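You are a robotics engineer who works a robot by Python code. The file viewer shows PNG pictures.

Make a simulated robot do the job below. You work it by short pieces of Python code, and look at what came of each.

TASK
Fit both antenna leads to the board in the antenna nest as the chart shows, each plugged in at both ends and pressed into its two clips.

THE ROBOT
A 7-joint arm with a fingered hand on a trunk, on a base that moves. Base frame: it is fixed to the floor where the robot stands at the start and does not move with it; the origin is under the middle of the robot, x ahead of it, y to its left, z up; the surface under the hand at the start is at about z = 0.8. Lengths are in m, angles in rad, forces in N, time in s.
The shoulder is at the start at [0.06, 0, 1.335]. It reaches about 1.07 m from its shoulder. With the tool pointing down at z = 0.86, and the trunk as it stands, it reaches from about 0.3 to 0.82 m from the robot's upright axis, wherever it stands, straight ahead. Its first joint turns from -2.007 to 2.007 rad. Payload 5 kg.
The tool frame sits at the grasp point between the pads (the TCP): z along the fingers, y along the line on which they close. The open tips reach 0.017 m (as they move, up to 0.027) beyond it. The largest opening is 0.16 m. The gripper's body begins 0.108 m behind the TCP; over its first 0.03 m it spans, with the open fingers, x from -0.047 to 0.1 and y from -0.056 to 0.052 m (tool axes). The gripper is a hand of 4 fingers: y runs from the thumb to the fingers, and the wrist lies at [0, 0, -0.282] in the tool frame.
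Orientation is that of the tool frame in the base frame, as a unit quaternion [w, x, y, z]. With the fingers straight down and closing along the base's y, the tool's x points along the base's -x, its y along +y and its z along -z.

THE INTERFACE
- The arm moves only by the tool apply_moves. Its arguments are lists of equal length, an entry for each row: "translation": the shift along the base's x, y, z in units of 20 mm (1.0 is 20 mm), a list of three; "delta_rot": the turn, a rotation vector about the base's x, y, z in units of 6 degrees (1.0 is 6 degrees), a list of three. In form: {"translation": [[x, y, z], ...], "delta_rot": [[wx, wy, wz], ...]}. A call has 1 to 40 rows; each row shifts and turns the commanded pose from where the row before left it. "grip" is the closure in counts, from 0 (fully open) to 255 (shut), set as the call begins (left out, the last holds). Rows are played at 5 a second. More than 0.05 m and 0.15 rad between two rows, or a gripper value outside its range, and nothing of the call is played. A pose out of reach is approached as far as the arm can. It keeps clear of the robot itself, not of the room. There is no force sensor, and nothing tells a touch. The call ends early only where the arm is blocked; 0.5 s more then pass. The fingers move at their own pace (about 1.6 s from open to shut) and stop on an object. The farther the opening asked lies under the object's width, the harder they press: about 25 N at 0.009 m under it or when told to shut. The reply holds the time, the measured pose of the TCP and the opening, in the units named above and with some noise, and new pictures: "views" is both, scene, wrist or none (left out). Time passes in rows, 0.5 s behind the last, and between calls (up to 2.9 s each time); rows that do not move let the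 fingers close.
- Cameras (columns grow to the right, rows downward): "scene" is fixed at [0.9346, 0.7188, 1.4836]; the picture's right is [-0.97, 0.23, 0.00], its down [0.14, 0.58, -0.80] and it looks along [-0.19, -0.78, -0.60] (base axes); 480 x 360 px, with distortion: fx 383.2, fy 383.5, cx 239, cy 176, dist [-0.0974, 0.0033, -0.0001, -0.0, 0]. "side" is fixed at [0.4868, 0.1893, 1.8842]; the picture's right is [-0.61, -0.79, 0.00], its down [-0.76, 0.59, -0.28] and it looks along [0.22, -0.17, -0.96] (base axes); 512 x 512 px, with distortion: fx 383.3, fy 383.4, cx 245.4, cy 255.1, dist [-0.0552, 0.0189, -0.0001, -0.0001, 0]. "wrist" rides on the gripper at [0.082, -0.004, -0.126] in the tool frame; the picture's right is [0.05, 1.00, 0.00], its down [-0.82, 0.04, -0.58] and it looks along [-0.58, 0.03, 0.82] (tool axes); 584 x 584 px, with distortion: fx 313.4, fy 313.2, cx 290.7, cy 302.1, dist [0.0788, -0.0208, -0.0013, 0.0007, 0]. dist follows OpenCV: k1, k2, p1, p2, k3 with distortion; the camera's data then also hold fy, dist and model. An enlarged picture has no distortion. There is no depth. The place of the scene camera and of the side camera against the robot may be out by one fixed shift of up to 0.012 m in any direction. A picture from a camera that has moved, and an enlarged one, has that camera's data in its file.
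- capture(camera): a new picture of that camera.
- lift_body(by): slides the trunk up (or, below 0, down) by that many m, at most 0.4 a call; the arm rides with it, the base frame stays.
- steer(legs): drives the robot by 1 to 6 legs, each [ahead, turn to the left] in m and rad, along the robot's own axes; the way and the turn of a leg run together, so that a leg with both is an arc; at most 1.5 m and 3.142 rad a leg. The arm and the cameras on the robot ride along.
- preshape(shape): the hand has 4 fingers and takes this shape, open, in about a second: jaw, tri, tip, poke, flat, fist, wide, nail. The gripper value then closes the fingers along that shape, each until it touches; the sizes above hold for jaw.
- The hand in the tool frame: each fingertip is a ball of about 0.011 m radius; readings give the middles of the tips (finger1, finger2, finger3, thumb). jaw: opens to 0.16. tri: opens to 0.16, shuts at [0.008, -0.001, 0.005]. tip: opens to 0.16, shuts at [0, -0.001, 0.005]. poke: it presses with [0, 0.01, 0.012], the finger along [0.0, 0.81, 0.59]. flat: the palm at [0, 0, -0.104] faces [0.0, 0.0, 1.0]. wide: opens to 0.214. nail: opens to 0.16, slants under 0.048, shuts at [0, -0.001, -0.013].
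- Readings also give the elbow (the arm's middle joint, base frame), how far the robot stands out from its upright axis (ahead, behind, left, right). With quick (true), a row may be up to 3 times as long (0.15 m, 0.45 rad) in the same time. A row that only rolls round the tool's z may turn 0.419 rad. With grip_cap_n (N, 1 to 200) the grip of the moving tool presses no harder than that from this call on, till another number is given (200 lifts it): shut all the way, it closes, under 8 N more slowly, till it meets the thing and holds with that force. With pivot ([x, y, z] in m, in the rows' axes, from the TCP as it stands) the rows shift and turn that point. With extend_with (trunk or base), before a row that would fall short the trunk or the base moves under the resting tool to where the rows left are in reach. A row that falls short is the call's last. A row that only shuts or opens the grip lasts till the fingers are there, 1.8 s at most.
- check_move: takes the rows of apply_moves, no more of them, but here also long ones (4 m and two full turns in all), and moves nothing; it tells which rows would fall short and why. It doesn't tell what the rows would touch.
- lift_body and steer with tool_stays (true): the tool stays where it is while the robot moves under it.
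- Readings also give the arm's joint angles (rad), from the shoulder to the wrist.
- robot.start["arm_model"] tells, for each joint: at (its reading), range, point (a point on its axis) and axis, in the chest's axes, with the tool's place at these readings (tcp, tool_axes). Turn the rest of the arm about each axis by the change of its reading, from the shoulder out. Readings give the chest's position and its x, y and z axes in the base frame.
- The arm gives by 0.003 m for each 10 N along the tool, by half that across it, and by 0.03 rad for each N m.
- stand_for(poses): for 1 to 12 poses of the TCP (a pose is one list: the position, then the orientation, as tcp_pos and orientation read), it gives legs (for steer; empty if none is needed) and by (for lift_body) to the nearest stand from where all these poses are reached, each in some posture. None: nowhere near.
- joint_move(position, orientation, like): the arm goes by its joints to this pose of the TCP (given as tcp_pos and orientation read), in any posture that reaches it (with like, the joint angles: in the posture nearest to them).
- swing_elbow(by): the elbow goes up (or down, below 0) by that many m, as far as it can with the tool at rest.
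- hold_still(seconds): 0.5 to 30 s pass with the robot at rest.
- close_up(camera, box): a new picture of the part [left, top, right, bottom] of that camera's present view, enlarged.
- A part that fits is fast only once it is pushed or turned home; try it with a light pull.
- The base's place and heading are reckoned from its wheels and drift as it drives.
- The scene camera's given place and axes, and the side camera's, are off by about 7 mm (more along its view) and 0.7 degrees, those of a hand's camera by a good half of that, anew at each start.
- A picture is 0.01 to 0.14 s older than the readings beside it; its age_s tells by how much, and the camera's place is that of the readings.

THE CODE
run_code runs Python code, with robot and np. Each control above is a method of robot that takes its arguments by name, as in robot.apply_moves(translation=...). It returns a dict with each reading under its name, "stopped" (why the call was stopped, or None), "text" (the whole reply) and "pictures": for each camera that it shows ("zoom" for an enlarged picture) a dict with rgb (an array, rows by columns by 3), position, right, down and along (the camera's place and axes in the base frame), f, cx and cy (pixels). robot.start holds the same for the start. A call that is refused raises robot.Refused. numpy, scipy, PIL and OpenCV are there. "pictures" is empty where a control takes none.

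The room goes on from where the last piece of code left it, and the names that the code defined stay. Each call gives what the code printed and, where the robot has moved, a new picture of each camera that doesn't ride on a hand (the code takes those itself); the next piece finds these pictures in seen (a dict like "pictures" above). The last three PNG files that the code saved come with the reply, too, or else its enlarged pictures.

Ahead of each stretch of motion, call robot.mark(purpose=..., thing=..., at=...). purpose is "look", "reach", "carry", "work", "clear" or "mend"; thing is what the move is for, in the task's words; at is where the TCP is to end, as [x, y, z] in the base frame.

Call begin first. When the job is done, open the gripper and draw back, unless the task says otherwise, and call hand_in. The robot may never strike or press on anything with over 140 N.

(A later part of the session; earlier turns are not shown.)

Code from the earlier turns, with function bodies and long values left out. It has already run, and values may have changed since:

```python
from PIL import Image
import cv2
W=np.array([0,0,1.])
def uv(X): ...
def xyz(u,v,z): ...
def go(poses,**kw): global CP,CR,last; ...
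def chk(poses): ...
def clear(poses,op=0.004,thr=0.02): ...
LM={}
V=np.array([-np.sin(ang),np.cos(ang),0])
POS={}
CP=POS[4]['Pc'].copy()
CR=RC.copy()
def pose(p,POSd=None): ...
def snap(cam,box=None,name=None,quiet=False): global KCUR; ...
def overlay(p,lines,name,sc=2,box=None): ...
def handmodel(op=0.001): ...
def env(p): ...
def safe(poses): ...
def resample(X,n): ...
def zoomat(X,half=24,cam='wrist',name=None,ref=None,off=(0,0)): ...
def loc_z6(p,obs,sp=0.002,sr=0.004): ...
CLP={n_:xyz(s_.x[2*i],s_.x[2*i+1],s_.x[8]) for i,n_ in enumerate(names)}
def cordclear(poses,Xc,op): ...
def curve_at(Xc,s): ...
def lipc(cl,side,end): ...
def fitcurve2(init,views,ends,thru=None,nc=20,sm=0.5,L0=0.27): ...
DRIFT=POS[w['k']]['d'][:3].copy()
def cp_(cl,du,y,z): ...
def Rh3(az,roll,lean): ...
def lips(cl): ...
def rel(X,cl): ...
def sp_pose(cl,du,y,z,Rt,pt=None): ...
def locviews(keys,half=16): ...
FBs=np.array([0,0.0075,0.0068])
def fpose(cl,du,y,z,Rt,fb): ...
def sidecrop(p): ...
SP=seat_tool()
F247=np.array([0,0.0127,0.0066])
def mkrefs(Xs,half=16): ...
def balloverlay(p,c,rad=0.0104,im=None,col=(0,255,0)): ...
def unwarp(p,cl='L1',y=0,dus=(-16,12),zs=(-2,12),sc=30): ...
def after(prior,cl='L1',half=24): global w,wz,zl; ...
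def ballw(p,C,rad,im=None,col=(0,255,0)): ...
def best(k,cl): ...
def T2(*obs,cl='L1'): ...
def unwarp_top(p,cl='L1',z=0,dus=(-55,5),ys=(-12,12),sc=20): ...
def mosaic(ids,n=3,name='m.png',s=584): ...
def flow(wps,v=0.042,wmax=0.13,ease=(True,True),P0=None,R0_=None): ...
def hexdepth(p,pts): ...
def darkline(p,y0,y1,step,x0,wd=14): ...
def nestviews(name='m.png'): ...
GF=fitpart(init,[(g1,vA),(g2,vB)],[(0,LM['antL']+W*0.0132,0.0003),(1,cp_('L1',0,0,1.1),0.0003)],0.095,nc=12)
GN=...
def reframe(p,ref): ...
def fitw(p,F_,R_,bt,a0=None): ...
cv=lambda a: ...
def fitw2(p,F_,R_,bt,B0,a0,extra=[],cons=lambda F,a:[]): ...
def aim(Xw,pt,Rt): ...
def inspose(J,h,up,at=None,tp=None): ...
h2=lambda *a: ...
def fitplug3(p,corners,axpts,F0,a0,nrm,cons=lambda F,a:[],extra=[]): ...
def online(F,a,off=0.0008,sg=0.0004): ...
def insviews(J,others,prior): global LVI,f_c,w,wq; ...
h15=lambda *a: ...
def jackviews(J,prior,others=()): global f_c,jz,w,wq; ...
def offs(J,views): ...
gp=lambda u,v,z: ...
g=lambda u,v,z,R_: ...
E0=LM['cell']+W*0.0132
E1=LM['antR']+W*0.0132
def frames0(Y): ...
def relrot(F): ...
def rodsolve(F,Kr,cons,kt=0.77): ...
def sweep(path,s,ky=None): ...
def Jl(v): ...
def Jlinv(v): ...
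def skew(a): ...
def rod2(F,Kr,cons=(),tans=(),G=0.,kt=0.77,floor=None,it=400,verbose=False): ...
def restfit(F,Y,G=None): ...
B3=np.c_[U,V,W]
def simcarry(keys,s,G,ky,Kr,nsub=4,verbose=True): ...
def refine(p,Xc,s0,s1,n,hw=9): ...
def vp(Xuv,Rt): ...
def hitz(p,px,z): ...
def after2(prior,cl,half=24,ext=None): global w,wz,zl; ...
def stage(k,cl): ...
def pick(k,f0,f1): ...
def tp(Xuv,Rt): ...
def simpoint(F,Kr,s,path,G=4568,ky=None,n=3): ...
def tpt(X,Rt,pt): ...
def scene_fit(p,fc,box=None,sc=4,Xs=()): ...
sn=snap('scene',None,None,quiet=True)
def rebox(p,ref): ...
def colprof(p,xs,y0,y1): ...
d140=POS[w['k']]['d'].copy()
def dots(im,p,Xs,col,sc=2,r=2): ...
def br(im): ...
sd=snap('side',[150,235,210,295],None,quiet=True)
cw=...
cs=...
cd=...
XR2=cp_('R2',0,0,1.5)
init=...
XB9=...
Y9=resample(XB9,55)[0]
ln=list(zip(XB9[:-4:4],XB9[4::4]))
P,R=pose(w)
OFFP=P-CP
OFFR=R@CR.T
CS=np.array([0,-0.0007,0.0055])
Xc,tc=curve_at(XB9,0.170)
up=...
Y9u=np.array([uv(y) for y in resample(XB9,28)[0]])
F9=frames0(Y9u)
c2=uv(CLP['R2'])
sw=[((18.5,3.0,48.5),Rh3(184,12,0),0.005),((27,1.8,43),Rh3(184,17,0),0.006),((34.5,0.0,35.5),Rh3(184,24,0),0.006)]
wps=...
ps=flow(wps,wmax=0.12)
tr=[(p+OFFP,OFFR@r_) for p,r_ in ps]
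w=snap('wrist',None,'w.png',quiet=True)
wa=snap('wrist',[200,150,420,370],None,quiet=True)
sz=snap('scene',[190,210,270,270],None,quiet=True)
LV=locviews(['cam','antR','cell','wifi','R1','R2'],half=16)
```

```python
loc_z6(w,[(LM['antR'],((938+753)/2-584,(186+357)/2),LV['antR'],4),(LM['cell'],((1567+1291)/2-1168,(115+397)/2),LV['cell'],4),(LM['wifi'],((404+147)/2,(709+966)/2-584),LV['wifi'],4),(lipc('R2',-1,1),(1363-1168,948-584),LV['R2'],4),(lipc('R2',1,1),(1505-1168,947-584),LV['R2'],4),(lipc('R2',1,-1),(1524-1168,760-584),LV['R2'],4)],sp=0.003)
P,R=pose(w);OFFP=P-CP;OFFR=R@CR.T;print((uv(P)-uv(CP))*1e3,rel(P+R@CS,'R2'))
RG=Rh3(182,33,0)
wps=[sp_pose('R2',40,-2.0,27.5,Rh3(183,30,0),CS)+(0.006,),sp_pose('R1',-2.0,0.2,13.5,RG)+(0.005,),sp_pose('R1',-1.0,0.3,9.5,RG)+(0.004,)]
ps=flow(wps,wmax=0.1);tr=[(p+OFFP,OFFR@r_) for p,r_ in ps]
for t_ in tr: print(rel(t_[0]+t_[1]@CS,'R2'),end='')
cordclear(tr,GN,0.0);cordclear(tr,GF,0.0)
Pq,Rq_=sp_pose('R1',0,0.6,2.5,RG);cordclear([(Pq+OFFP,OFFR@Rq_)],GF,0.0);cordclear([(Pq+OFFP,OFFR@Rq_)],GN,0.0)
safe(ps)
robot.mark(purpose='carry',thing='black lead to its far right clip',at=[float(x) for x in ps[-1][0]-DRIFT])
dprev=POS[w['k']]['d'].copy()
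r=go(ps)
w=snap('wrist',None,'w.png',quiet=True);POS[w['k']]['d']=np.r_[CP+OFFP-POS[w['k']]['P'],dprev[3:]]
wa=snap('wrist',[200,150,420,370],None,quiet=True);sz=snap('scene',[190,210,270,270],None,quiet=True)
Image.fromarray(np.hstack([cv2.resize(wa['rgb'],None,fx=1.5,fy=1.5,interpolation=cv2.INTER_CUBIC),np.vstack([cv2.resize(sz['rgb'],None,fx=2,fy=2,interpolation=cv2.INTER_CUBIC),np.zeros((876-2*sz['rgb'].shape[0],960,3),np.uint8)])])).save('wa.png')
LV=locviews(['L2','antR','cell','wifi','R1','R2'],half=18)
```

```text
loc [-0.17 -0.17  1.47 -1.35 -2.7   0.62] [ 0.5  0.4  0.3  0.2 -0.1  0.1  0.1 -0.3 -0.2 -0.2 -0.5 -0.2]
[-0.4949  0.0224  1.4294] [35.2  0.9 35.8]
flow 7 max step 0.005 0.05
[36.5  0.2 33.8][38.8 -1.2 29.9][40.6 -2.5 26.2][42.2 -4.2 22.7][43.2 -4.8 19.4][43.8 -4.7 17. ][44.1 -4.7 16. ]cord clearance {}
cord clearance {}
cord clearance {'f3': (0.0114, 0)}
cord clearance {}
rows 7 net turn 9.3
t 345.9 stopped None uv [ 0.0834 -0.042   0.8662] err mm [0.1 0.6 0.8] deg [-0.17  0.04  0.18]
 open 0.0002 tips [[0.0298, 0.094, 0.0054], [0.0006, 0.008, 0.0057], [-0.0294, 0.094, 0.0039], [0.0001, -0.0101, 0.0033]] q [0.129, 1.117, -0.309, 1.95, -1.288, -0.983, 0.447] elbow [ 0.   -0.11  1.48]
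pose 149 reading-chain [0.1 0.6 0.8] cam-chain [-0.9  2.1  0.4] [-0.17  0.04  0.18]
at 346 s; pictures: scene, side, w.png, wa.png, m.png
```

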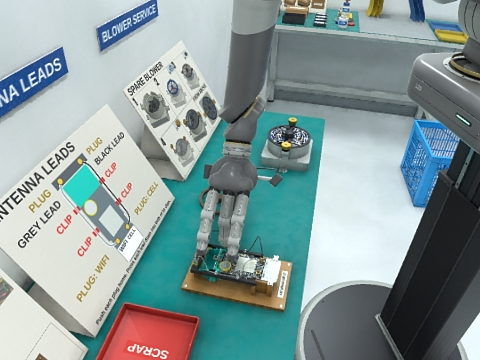

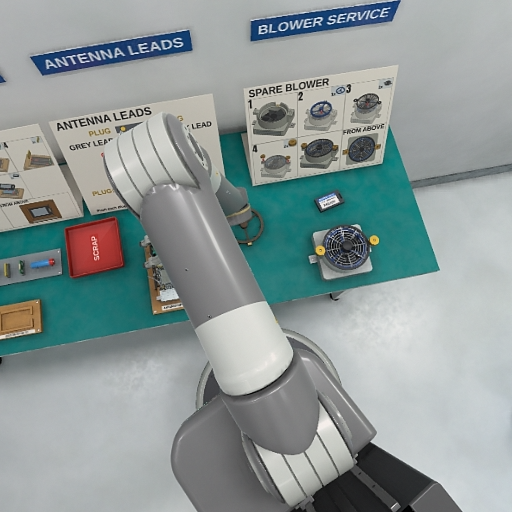

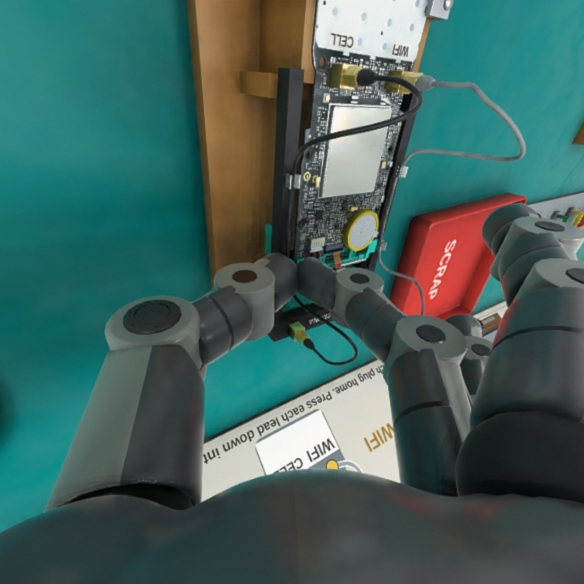

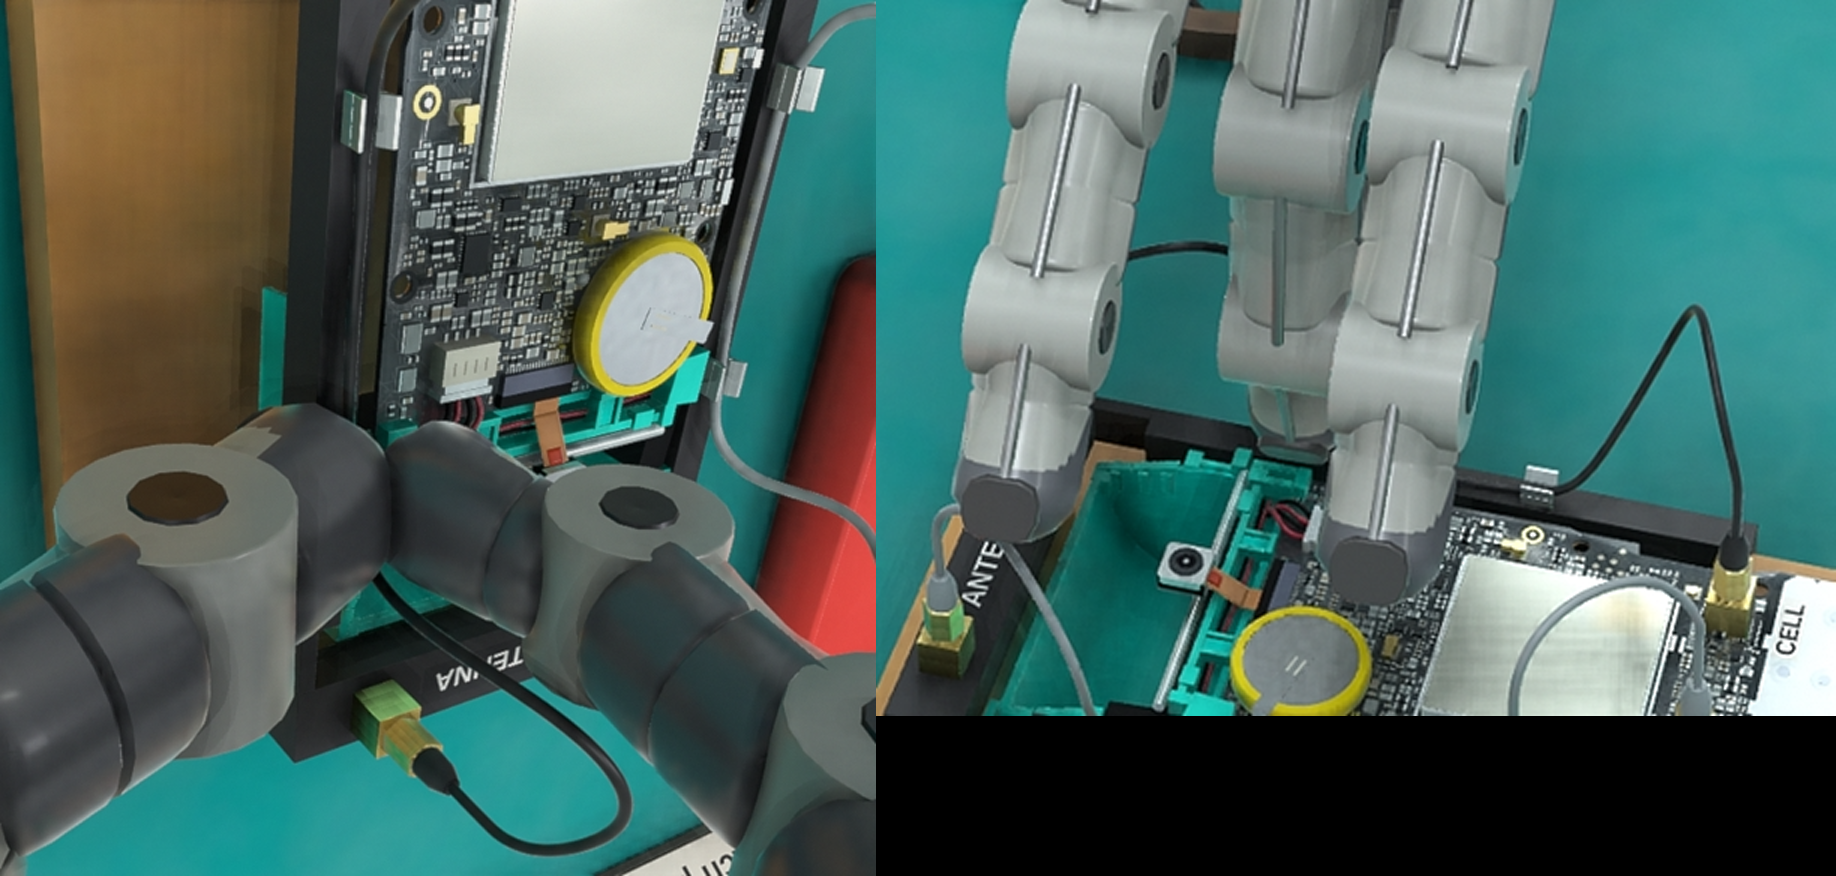

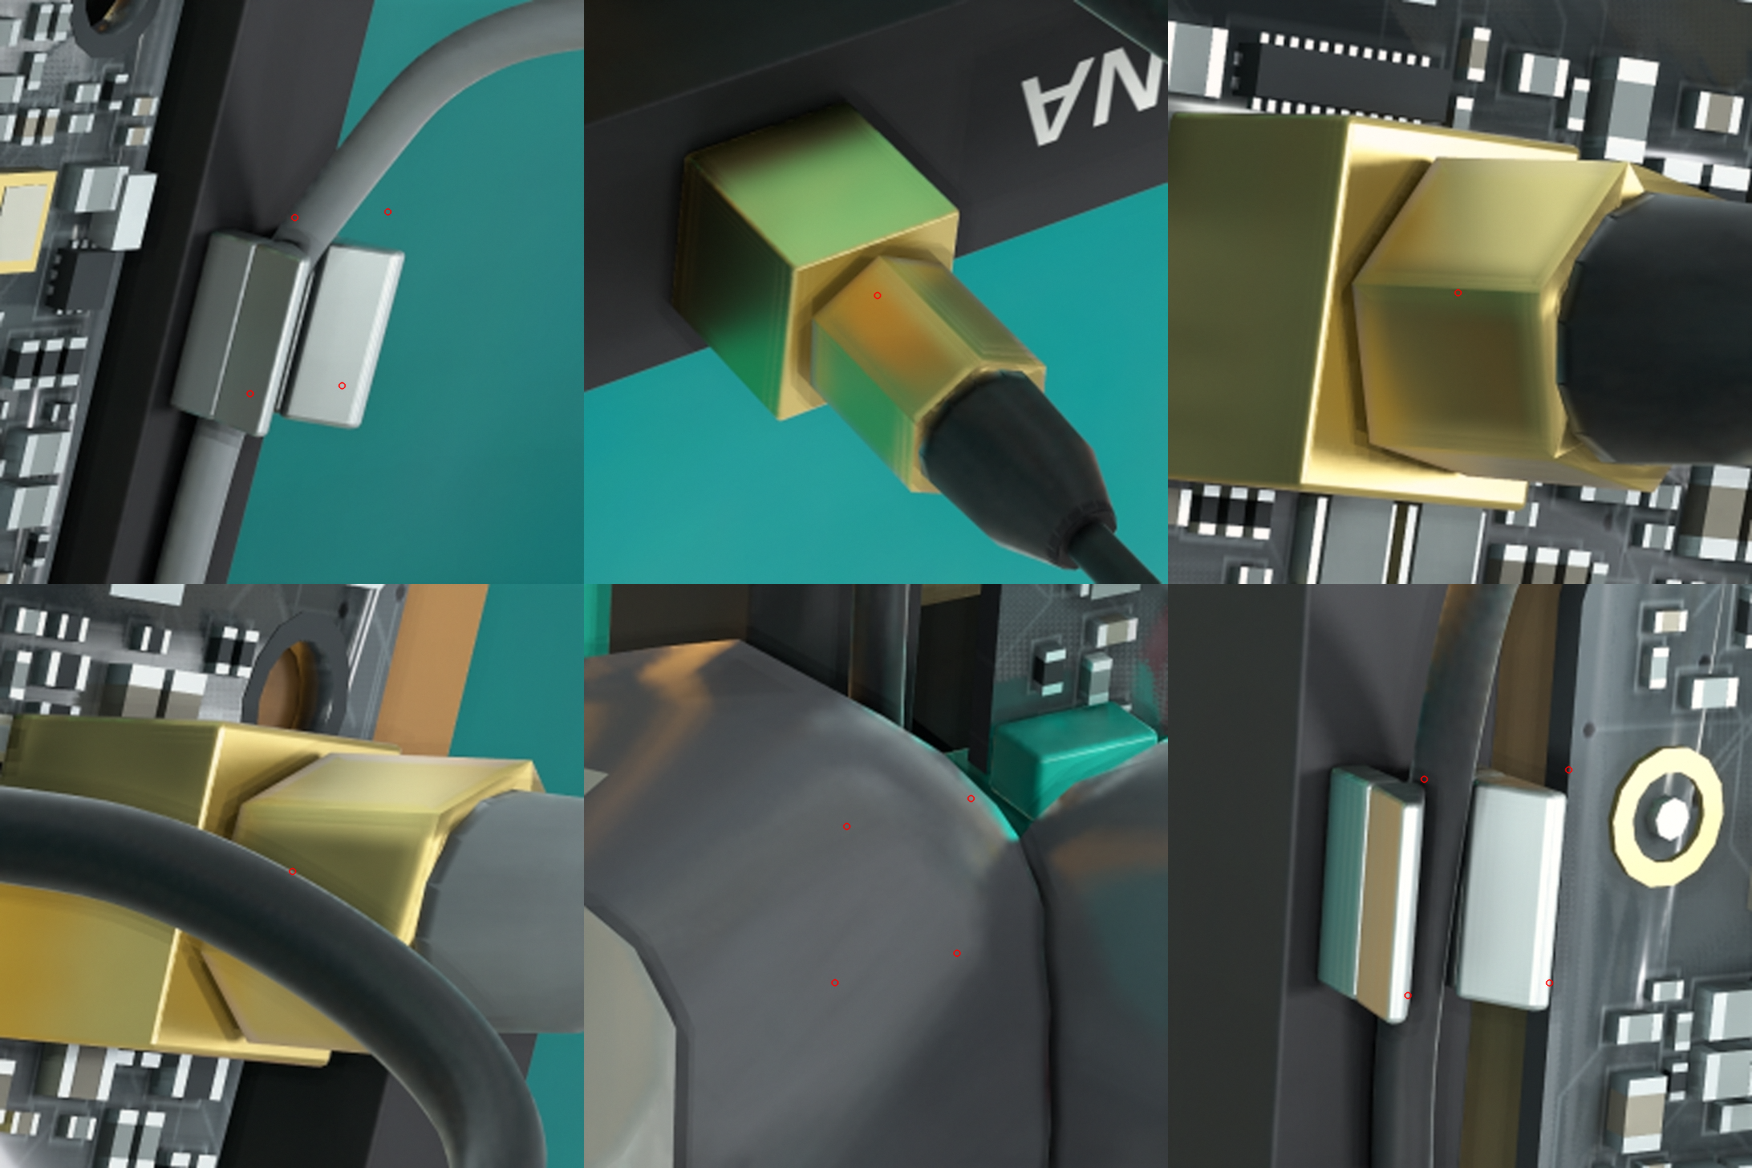

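```python
loc_z6(w,[(LM['antR'],((958+781)/2-584,(213+419)/2),LV['antR'],4),(LM['cell'],((1579+1302)/2-1168,(151+485)/2),LV['cell'],4),(LM['wifi'],((400+153)/2,(750+1044)/2-584),LV['wifi'],4),(lipc('R2',-1,1),(1400-1168,1020-584),LV['R2'],4),(lipc('R2',1,1),(1543-1168,1008-584),LV['R2'],4),(lipc('R2',1,-1),(1560-1168,796-584),LV['R2'],4),(lipc('R2',-1,-1),(1416-1168,803-584),LV['R2'],4)],sp=0.003)
P,R=pose(w);print((uv(P)-uv(CP))*1e3,'seat',rel(P+R@SP,'R1'))
wz=snap('wrist',[258,205,348,315],None,quiet=True)
sq2=zoomat(cp_('R1',-15,0,8),18,'scene',ref=sn)
i1=cv2.resize(br(wz['rgb']),None,fx=1.5,fy=1.5,interpolation=cv2.INTER_CUBIC)
dots(i1,wz,[cp_('R1',d,0,z) for d in range(-25,1,5) for z in (1,5,9)],(255,0,0),sc=1.5);dots(i1,wz,[P+R@SP],(0,255,0),sc=1.5,r=4)
i2=cv2.resize(br(sq2['rgb']),None,fx=2,fy=2,interpolation=cv2.INTER_CUBIC)
dots(i2,sq2,[cp_('R1',d,0,z) for d in range(-40,1,5) for z in (1,5,9)],(255,0,0),sc=2)
print(i1.shape,i2.shape)
Image.fromarray(np.hstack([i1,np.vstack([i2,np.zeros((i1.shape[0]-i2.shape[0],960,3),np.uint8)])])).save('m.png')
```

```text
loc [-0.6   0.26  0.88  1.78 -1.05  1.22] [ 0.9  0.   0.9  0.6  0.1 -0.1 -0.3 -0.1 -0.7 -0.3 -0.3 -0.5 -0.4  0.2]
[-1.057   0.3692  1.1256] seat [-1.6  0.6  9.2]
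(876, 876, 3) (716, 960, 3)
at 346 s; pictures: m.png
```

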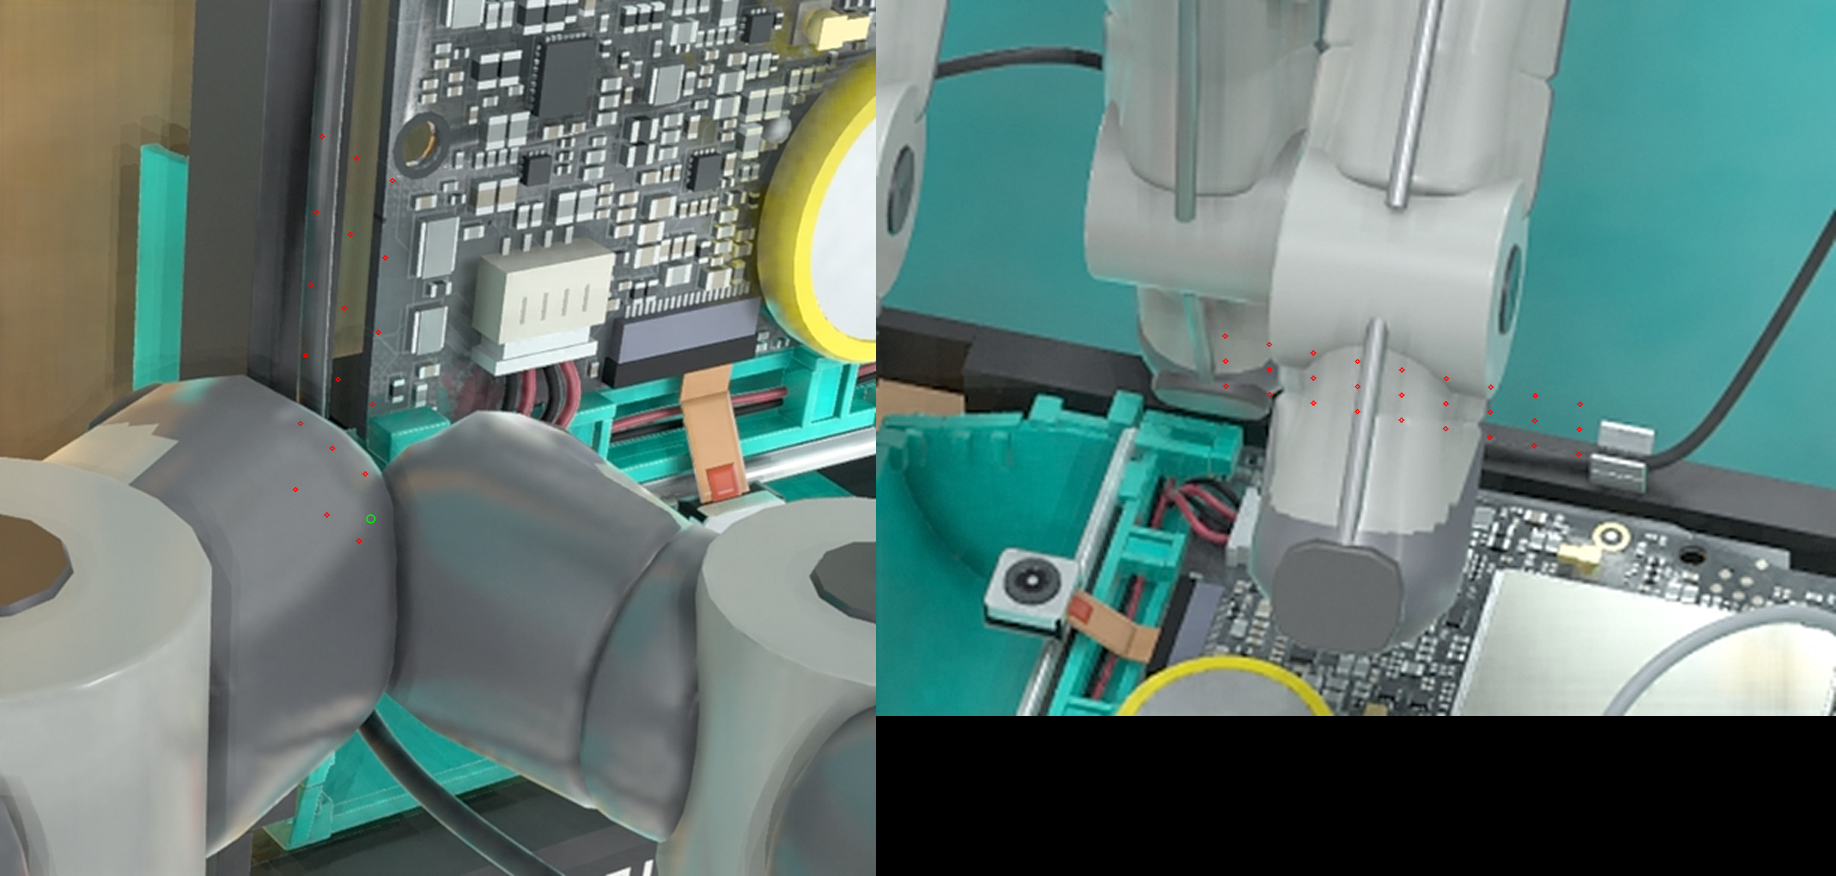

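```python
P,R=pose(w);OFFP=P-CP;OFFR=R@CR.T;RG=R.copy();d149=POS[w['k']]['d'].copy()
REFS=mkrefs([LM['antR'],LM['cell'],cp_('R2',0,0,3),cp_('L2',0,0,3),cp_('R2',22,7,2)])
pts=[(-0.9,0.7,7.2),(-0.2,0.8,5.0),(0.2,0.9,2.8),(0.4,1.0,0.6),(0.4,1.0,-1.2)]
ps=[sp_pose('R1',*a_,RG) for a_ in pts]
robot.mark(purpose='work',thing='black lead into its far right clip',at=[float(x) for x in ps[-1][0]-DRIFT])
r=go(ps)
fc=after2(d149,'R1',ext=W*0.004-V*0.0015)
P,R=pose(w);print('seat',rel(P+R@SP,'R1'))
wy=snap('wrist',[258,205,348,315],None,quiet=True)
i1=cv2.resize(br(wy['rgb']),None,fx=1.5,fy=1.5,interpolation=cv2.INTER_CUBIC)
dots(i1,wy,[cp_('R1',d,0,z) for d in range(-25,16,5) for z in (1,5)],(255,0,0),sc=1.5);dots(i1,wy,lips('R1'),(0,255,0),sc=1.5,r=4)
Image.fromarray(i1).save('u.png')
```

```text
t 347.3 stopped None uv [ 0.0837 -0.0424  0.8599] err mm [-1.8  0.7  4.9] deg [ 0.26 -0.2   0.26]
 open 0.0002 tips [[0.03, 0.1069, -0.0015], [-0.0002, 0.0085, 0.0059], [-0.0299, 0.107, -0.0024], [0.0, -0.0089, 0.0024]] q [0.14, 1.136, -0.304, 1.932, -1.285, -0.988, 0.44] elbow [ 0.   -0.11  1.47]
pose 150 reading-chain [-1.8  0.7  4.9] cam-chain [-2.9 -0.2  4.3] [ 0.26 -0.2   0.26]
match [0.95, 0.98, 0.97, 0.94, 0.95]
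loc [-1.18 -0.73  3.51  2.67 -2.03  3.03] [-0.4  0.  -0.2 -0.3 -0.6  0.8  0.1  0.2  1.2 -0.7]
defl [-0.6 -1.9  4.2] rot [ 0.28 -0.06  0.15]
F by reading [-0.3  3.4 14.2] T [  0.4 -15.3   7.1]
seat [-0.2 -0.8  3.1]
at 347 s; pictures: scene, side, m.png, u.png
```

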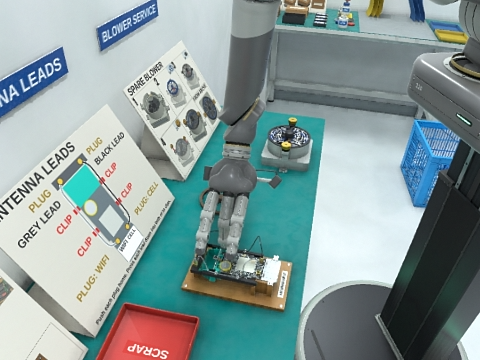

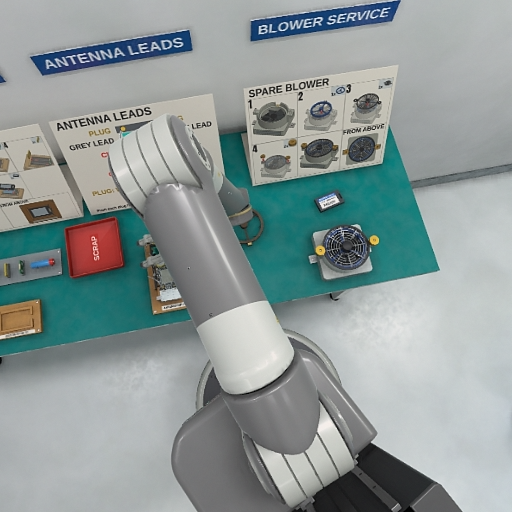

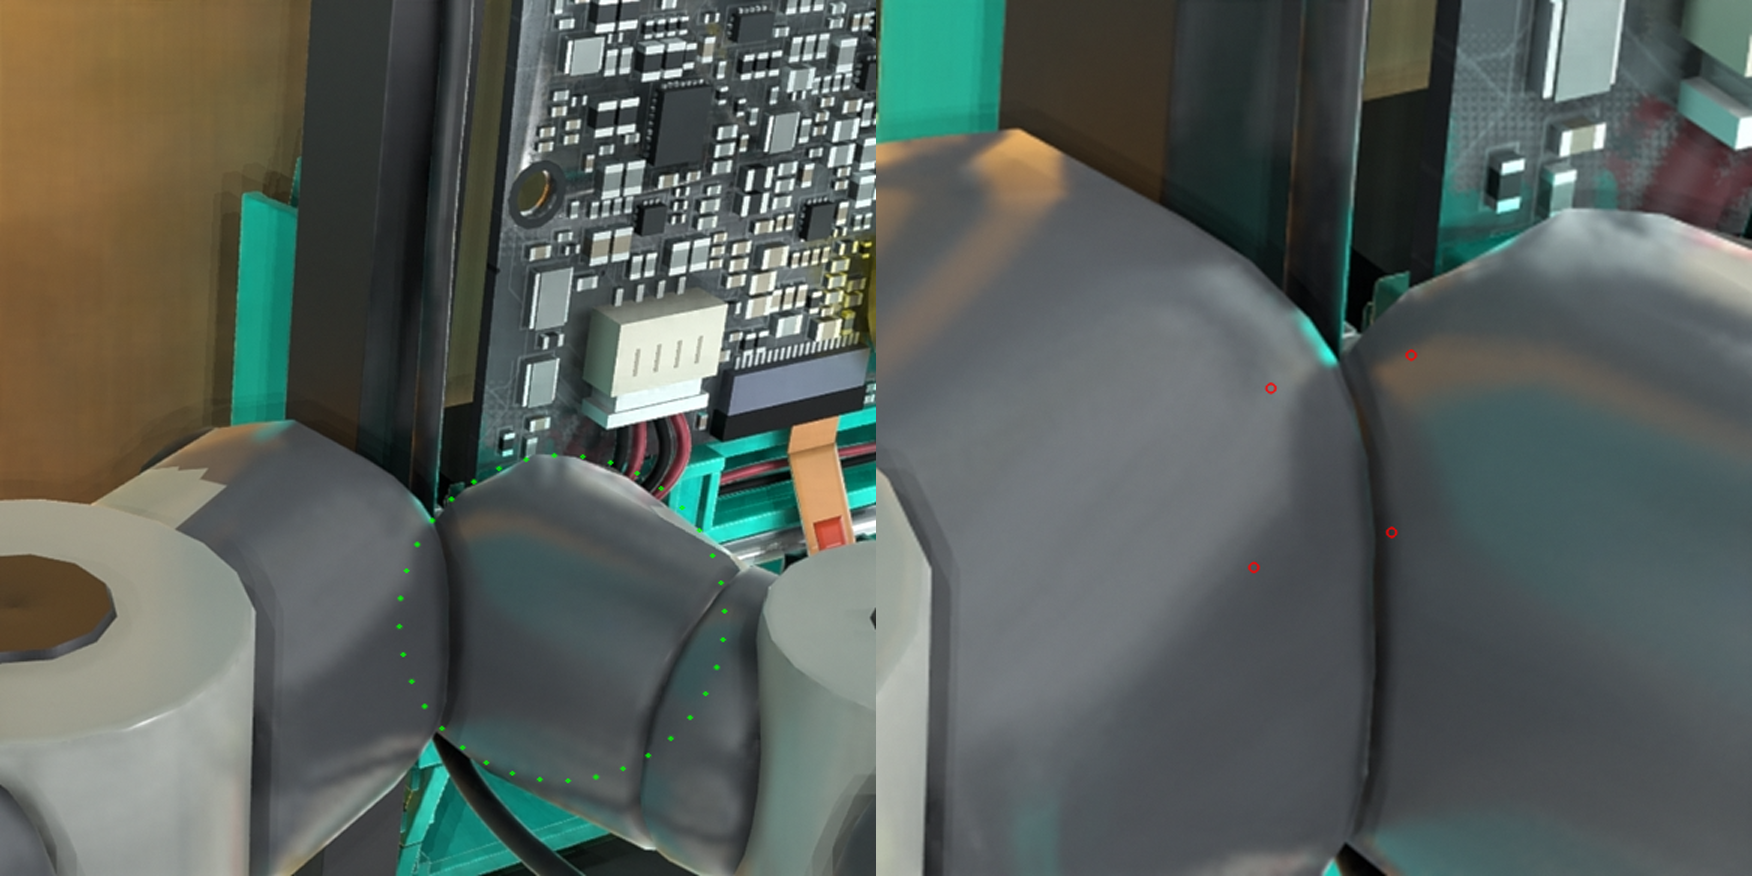

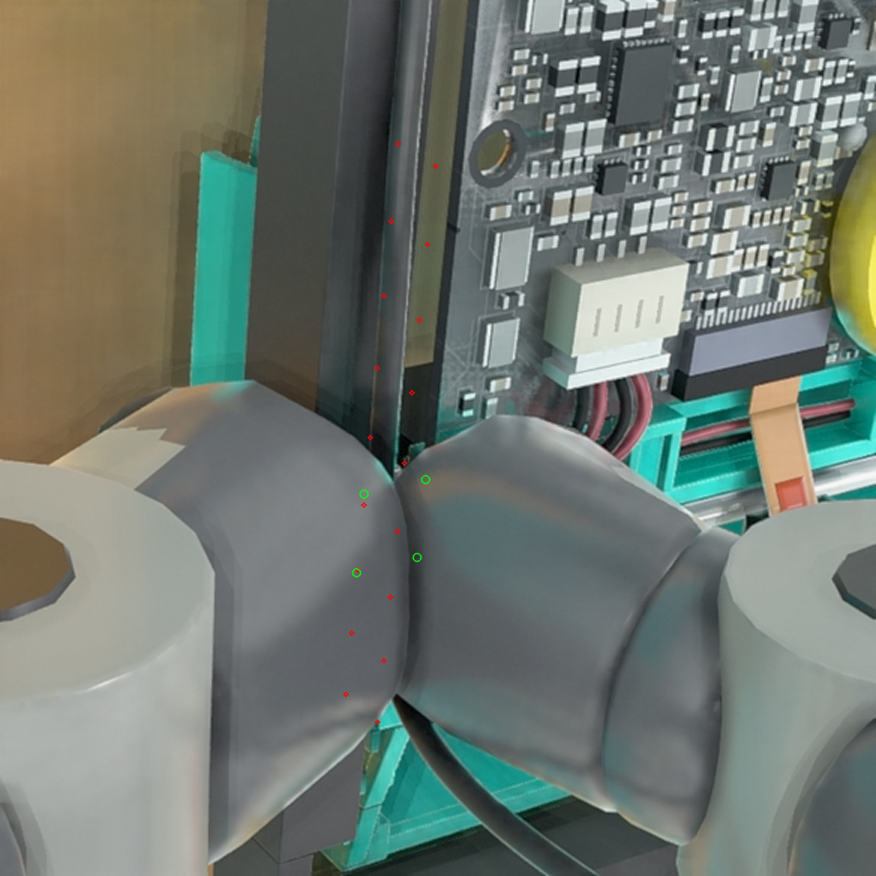

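```python
import inspect
w=snap('wrist',None,'w.png')
print(POS[w['k']]['d']*1e3, w['k'])
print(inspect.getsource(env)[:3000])
st1=[fpose('R1',-0.9,6.6,9.3,Rh3(182,37,0),F247),fpose('R1',-0.5,4.4,8.0,Rh3(182,41,0),F247)]
st2=[fpose('R1',a,b,c,Rh3(182,r,0),F247) for a,b,c,r in [(-0.2,2.7,7.3,43.5),(0.1,1.3,6.9,47),(0.4,0.1,6.7,51),(0.7,-0.8,6.6,55),(1.0,-1.5,6.6,59)]]
tr=lambda ps:[(P+OFFP,OFFR@R) for P,R in ps]
clear(tr(st1+st2),0.004,0.012)
chk(st1+st2)
print(rel(CP+OFFP+OFFR@CR@F247,'R1'),rel(CP+OFFP+OFFR@CR@FBs,'R1'))
Image.open('m.png').save('m2.png')
```

```text
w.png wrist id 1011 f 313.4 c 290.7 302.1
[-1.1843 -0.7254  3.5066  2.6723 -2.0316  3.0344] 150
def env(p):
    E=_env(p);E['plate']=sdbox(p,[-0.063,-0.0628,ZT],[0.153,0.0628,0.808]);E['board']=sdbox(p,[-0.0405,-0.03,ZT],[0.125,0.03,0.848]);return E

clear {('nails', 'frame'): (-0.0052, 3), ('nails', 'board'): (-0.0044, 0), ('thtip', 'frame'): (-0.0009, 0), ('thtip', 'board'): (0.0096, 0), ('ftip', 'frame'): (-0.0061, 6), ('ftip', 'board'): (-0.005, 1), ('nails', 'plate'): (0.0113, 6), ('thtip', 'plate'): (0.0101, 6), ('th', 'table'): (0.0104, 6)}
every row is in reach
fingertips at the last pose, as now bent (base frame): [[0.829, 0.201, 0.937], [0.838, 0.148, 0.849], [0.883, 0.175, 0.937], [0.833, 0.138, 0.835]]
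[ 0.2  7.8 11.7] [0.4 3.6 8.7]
at 347 s; pictures: scene, side, w.png, m2.png
```

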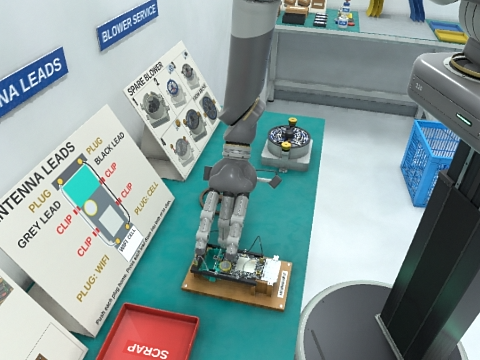

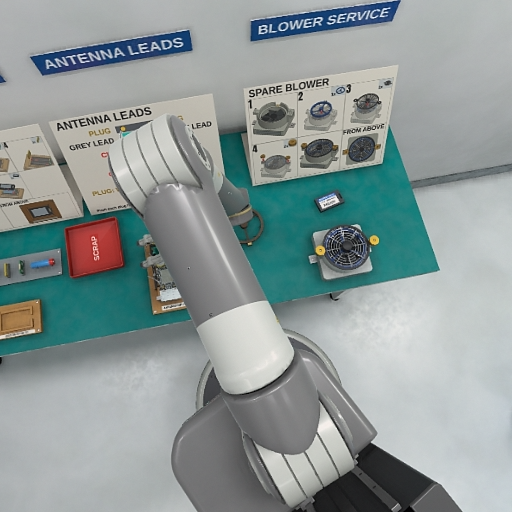

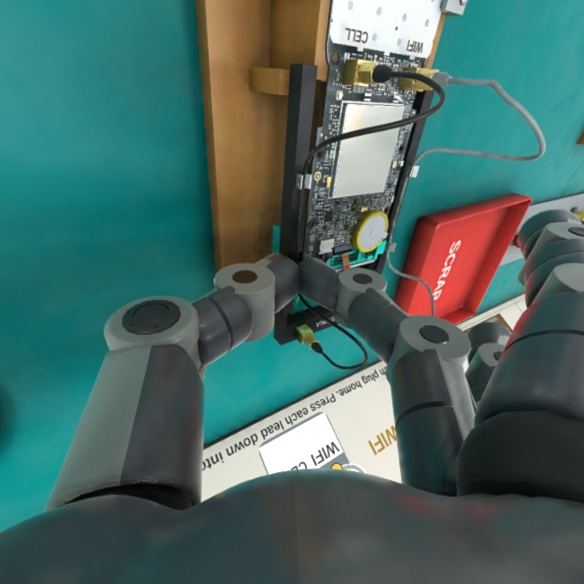

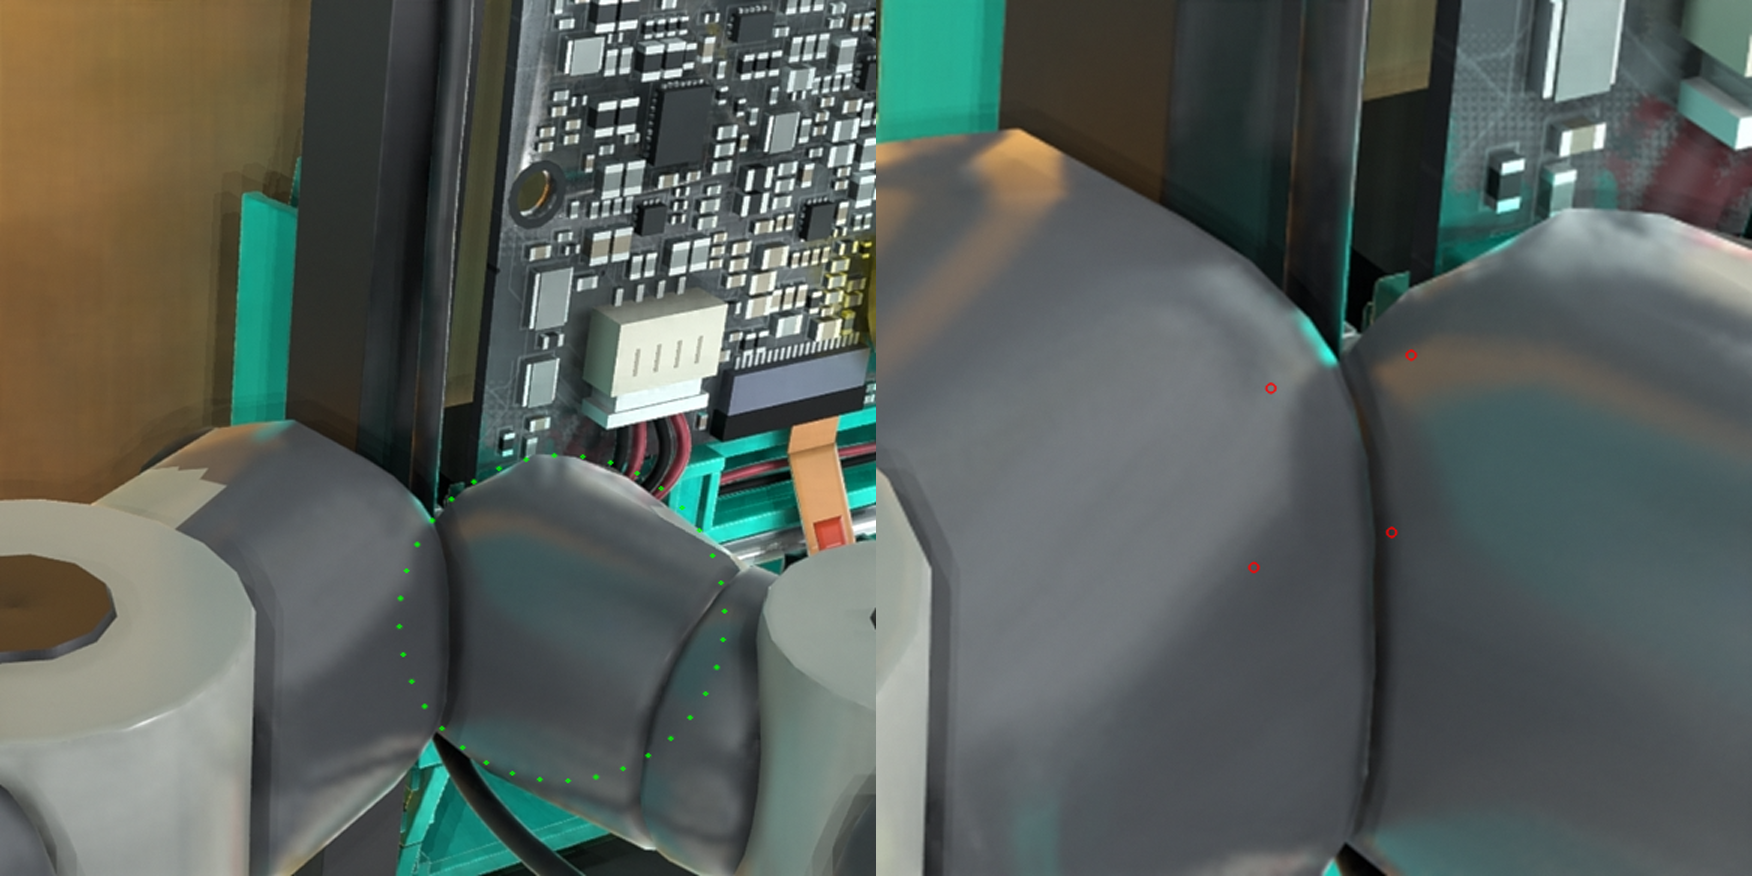

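```python
for roll in (55,59,62):
    P,R=tr([fpose('R1',1.0,0,12.7,Rh3(182,roll,0),F247)])[0]
    H=handmodel(0.004)
    print(roll)
    for n in ('nails','ftip','thtip'):
        print('  ',n,[(rel(P+R@np.array(s[0]),'R1'),s[1]) for s in H[n]][:6])
    P,R=tr([fpose('R1',1.0,-1.5,6.6,Rh3(182,roll,0),F247)])[0]
    clear([(P,R)],0.004,0.02)
```

```text
55
   nails [(array([  7.3,  -7.4, -20.1]), 0.0), (array([ -4.7,  -7.8, -20.1]), 0.0), (array([6.3, 6.8, 2.3]), 0.0), (array([-4.7,  6.4,  2.3]), 0.0)]
   ftip [(array([ 1. , -1.1, 11.4]), np.float64(0.0104)), (array([ 1.1, -2.3, 20. ]), np.float64(0.010199999999999999)), (array([ 1.1, -3.6, 28.6]), np.float64(0.01)), (array([ 1.2, -4.8, 37.2]), np.float64(0.0098))]
   thtip [(array([  1.6, -17.3,  -8.4]), np.float64(0.0122)), (array([  1.9, -25.6,  -7.3]), np.float64(0.011966666666666667)), (array([  2.2, -33.9,  -6.1]), np.float64(0.011733333333333333)), (array([  2.5, -42.2,  -5. ]), np.float64(0.0115))]
clear {('nails', 'table'): (0.0199, 0), ('nails', 'plate'): (0.0117, 0), ('nails', 'frame'): (-0.0047, 0), ('nails', 'board'): (0.0001, 0), ('thtip', 'table'): (0.0194, 0), ('thtip', 'plate'): (0.0112, 0), ('thtip', 'frame'): (0.0016, 0), ('thtip', 'board'): (0.0121, 0), ('ftip', 'frame'): (-0.006, 0), ('ftip', 'board'): (-0.0018, 0), ('th', 'table'): (0.0164, 0), ('th', 'plate'): (0.0187, 0), ('f2', 'frame'): (0.0197, 0)}
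59
   nails [(array([  7.2,  -5.1, -20.5]), 0.0), (array([ -4.8,  -5.5, -20.5]), 0.0), (array([6.2, 7.5, 2.8]), 0.0), (array([-4.8,  7.2,  2.8]), 0.0)]
   ftip [(array([ 1. , -1. , 11.3]), np.float64(0.0104)), (array([ 1.1, -2.8, 19.8]), np.float64(0.010199999999999999)), (array([ 1.2, -4.7, 28.3]), np.float64(0.01)), (array([ 1.2, -6.5, 36.8]), np.float64(0.0098))]
   thtip [(array([  1.6, -15.8,  -9.5]), np.float64(0.0122)), (array([  1.8, -24.1,  -9. ]), np.float64(0.011966666666666667)), (array([  2.1, -32.5,  -8.4]), np.float64(0.011733333333333333)), (array([  2.4, -40.8,  -7.9]), np.float64(0.0115))]
clear {('nails', 'table'): (0.0195, 0), ('nails', 'plate'): (0.0113, 0), ('nails', 'frame'): (-0.0042, 0), ('nails', 'board'): (-0.0006, 0), ('thtip', 'table'): (0.0183, 0), ('thtip', 'plate'): (0.0101, 0), ('thtip', 'frame'): (0.0001, 0), ('thtip', 'board'): (0.0106, 0), ('ftip', 'frame'): (-0.0061, 0), ('ftip', 'board'): (-0.0019, 0), ('th', 'table'): (0.0104, 0), ('th', 'plate'): (0.0155, 0), ('f2', 'frame'): (0.0194, 0)}
62
   nails [(array([  7.1,  -3.3, -20.8]), 0.0), (array([ -4.9,  -3.7, -20.8]), 0.0), (array([6.2, 8. , 3.2]), 0.0), (array([-4.8,  7.7,  3.2]), 0.0)]
   ftip [(array([ 1. , -0.9, 11.2]), np.float64(0.0104)), (array([ 1.1, -3.2, 19.6]), np.float64(0.010199999999999999)), (array([ 1.2, -5.5, 28. ]), np.float64(0.01)), (array([ 1.3, -7.8, 36.4]), np.float64(0.0098))]
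   thtip [(array([  1.5, -14.6, -10.3]), np.float64(0.0122)), (array([  1.8, -23. , -10.2]), np.float64(0.011966666666666667)), (array([  2.1, -31.3, -10.1]), np.float64(0.011733333333333333)), (array([  2.4, -39.7, -10. ]), np.float64(0.0115))]
clear {('nails', 'table'): (0.0192, 0), ('nails', 'plate'): (0.011, 0), ('nails', 'frame'): (-0.0038, 0), ('nails', 'board'): (-0.0011, 0), ('thtip', 'table'): (0.0175, 0), ('thtip', 'plate'): (0.0093, 0), ('thtip', 'frame'): (-0.0011, 0), ('thtip', 'board'): (0.0094, 0), ('ftip', 'frame'): (-0.0062, 0), ('ftip', 'board'): (-0.002, 0), ('th', 'table'): (0.006, 0), ('th', 'plate'): (0.0131, 0), ('f2', 'frame'): (0.0192, 0)}
at 347 s; pictures: none, as the robot has not moved
```

```python
st2=[fpose('R1',a,b,c,Rh3(182,r,0),F247) for a,b,c,r in [(-0.2,2.7,7.3,43.5),(0.1,1.3,6.9,47),(0.4,0.1,6.7,51.5),(0.7,-0.8,6.6,56),(1.0,-1.5,6.6,60.5)]]
safe(st1+st2)
robot.mark(purpose='work',thing='black lead into its far clip',at=[float(x) for x in st2[-1][0]])
go(st1)
go(st2,grip=247,grip_cap_n=18)
w=snap('wrist',None,'w.png');POS[w['k']]['d']=POS[150]['d'].copy()
```

```text
rows 7 net turn 27.5
t 348.1 stopped None uv [ 0.084  -0.0457  0.8567] err mm [-1.   0.1  7.3] deg [ 0.55 -0.52  0.19]
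 open 0.0002 tips [[0.0304, 0.1079, -0.0016], [0.0002, 0.011, 0.0062], [-0.0299, 0.107, -0.0024], [0.0001, -0.007, 0.0017]] q [0.267, 1.197, -0.251, 1.885, -1.265, -1.122, 0.405] elbow [ 0.02 -0.15  1.45]
t 349.5 stopped None uv [ 0.0839 -0.0503  0.8477] err mm [-2.6  0.2  4.2] deg [ 0.25 -0.43  0.15]
 open 0.0057 tips [[0.03, 0.1261, -0.0148], [0.0004, 0.0177, 0.0078], [-0.0296, 0.1238, -0.0141], [-0.0002, -0.0147, 0.004]] q [0.518, 1.391, -0.133, 1.686, -1.302, -1.421, 0.456] elbow [ 0.04 -0.24  1.37]
pose 151 reading-chain [-2.6  0.2  4.2] cam-chain [-1.9  0.5  2.9] [ 0.25 -0.43  0.15]
w.png wrist id 1012 f 313.4 c 290.7 302.1
at 349 s; pictures: scene, side, w.png
```

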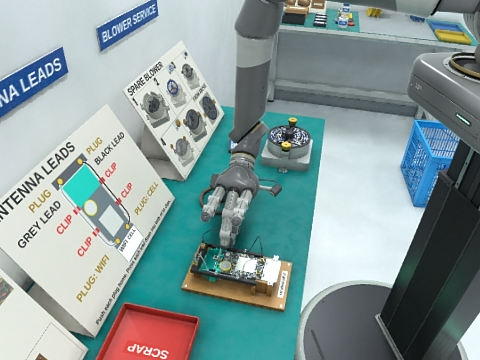

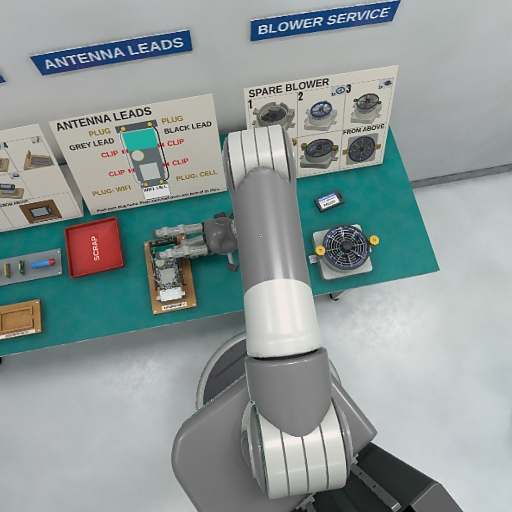

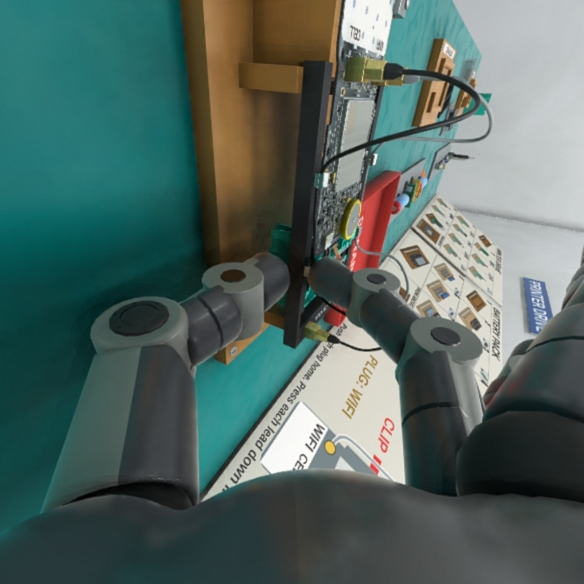

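```python
POS[w['k']]['d']=np.zeros(6);POS[w['k']]['d'][:3]=CP+OFFP+B3@np.array([-0.0005,-0.001,0.006])-POS[w['k']]['P']
POS[w['k']]['d'][3:]=POS[150]['d'][3:]
LV=locviews(['R1','R2','antR','cell','L2','sNR'])
print(POS[w['k']]['d'])
```

```text
[-0.0008  0.      0.0057  0.0027 -0.002   0.003 ]
at 349 s; pictures: m.png
```

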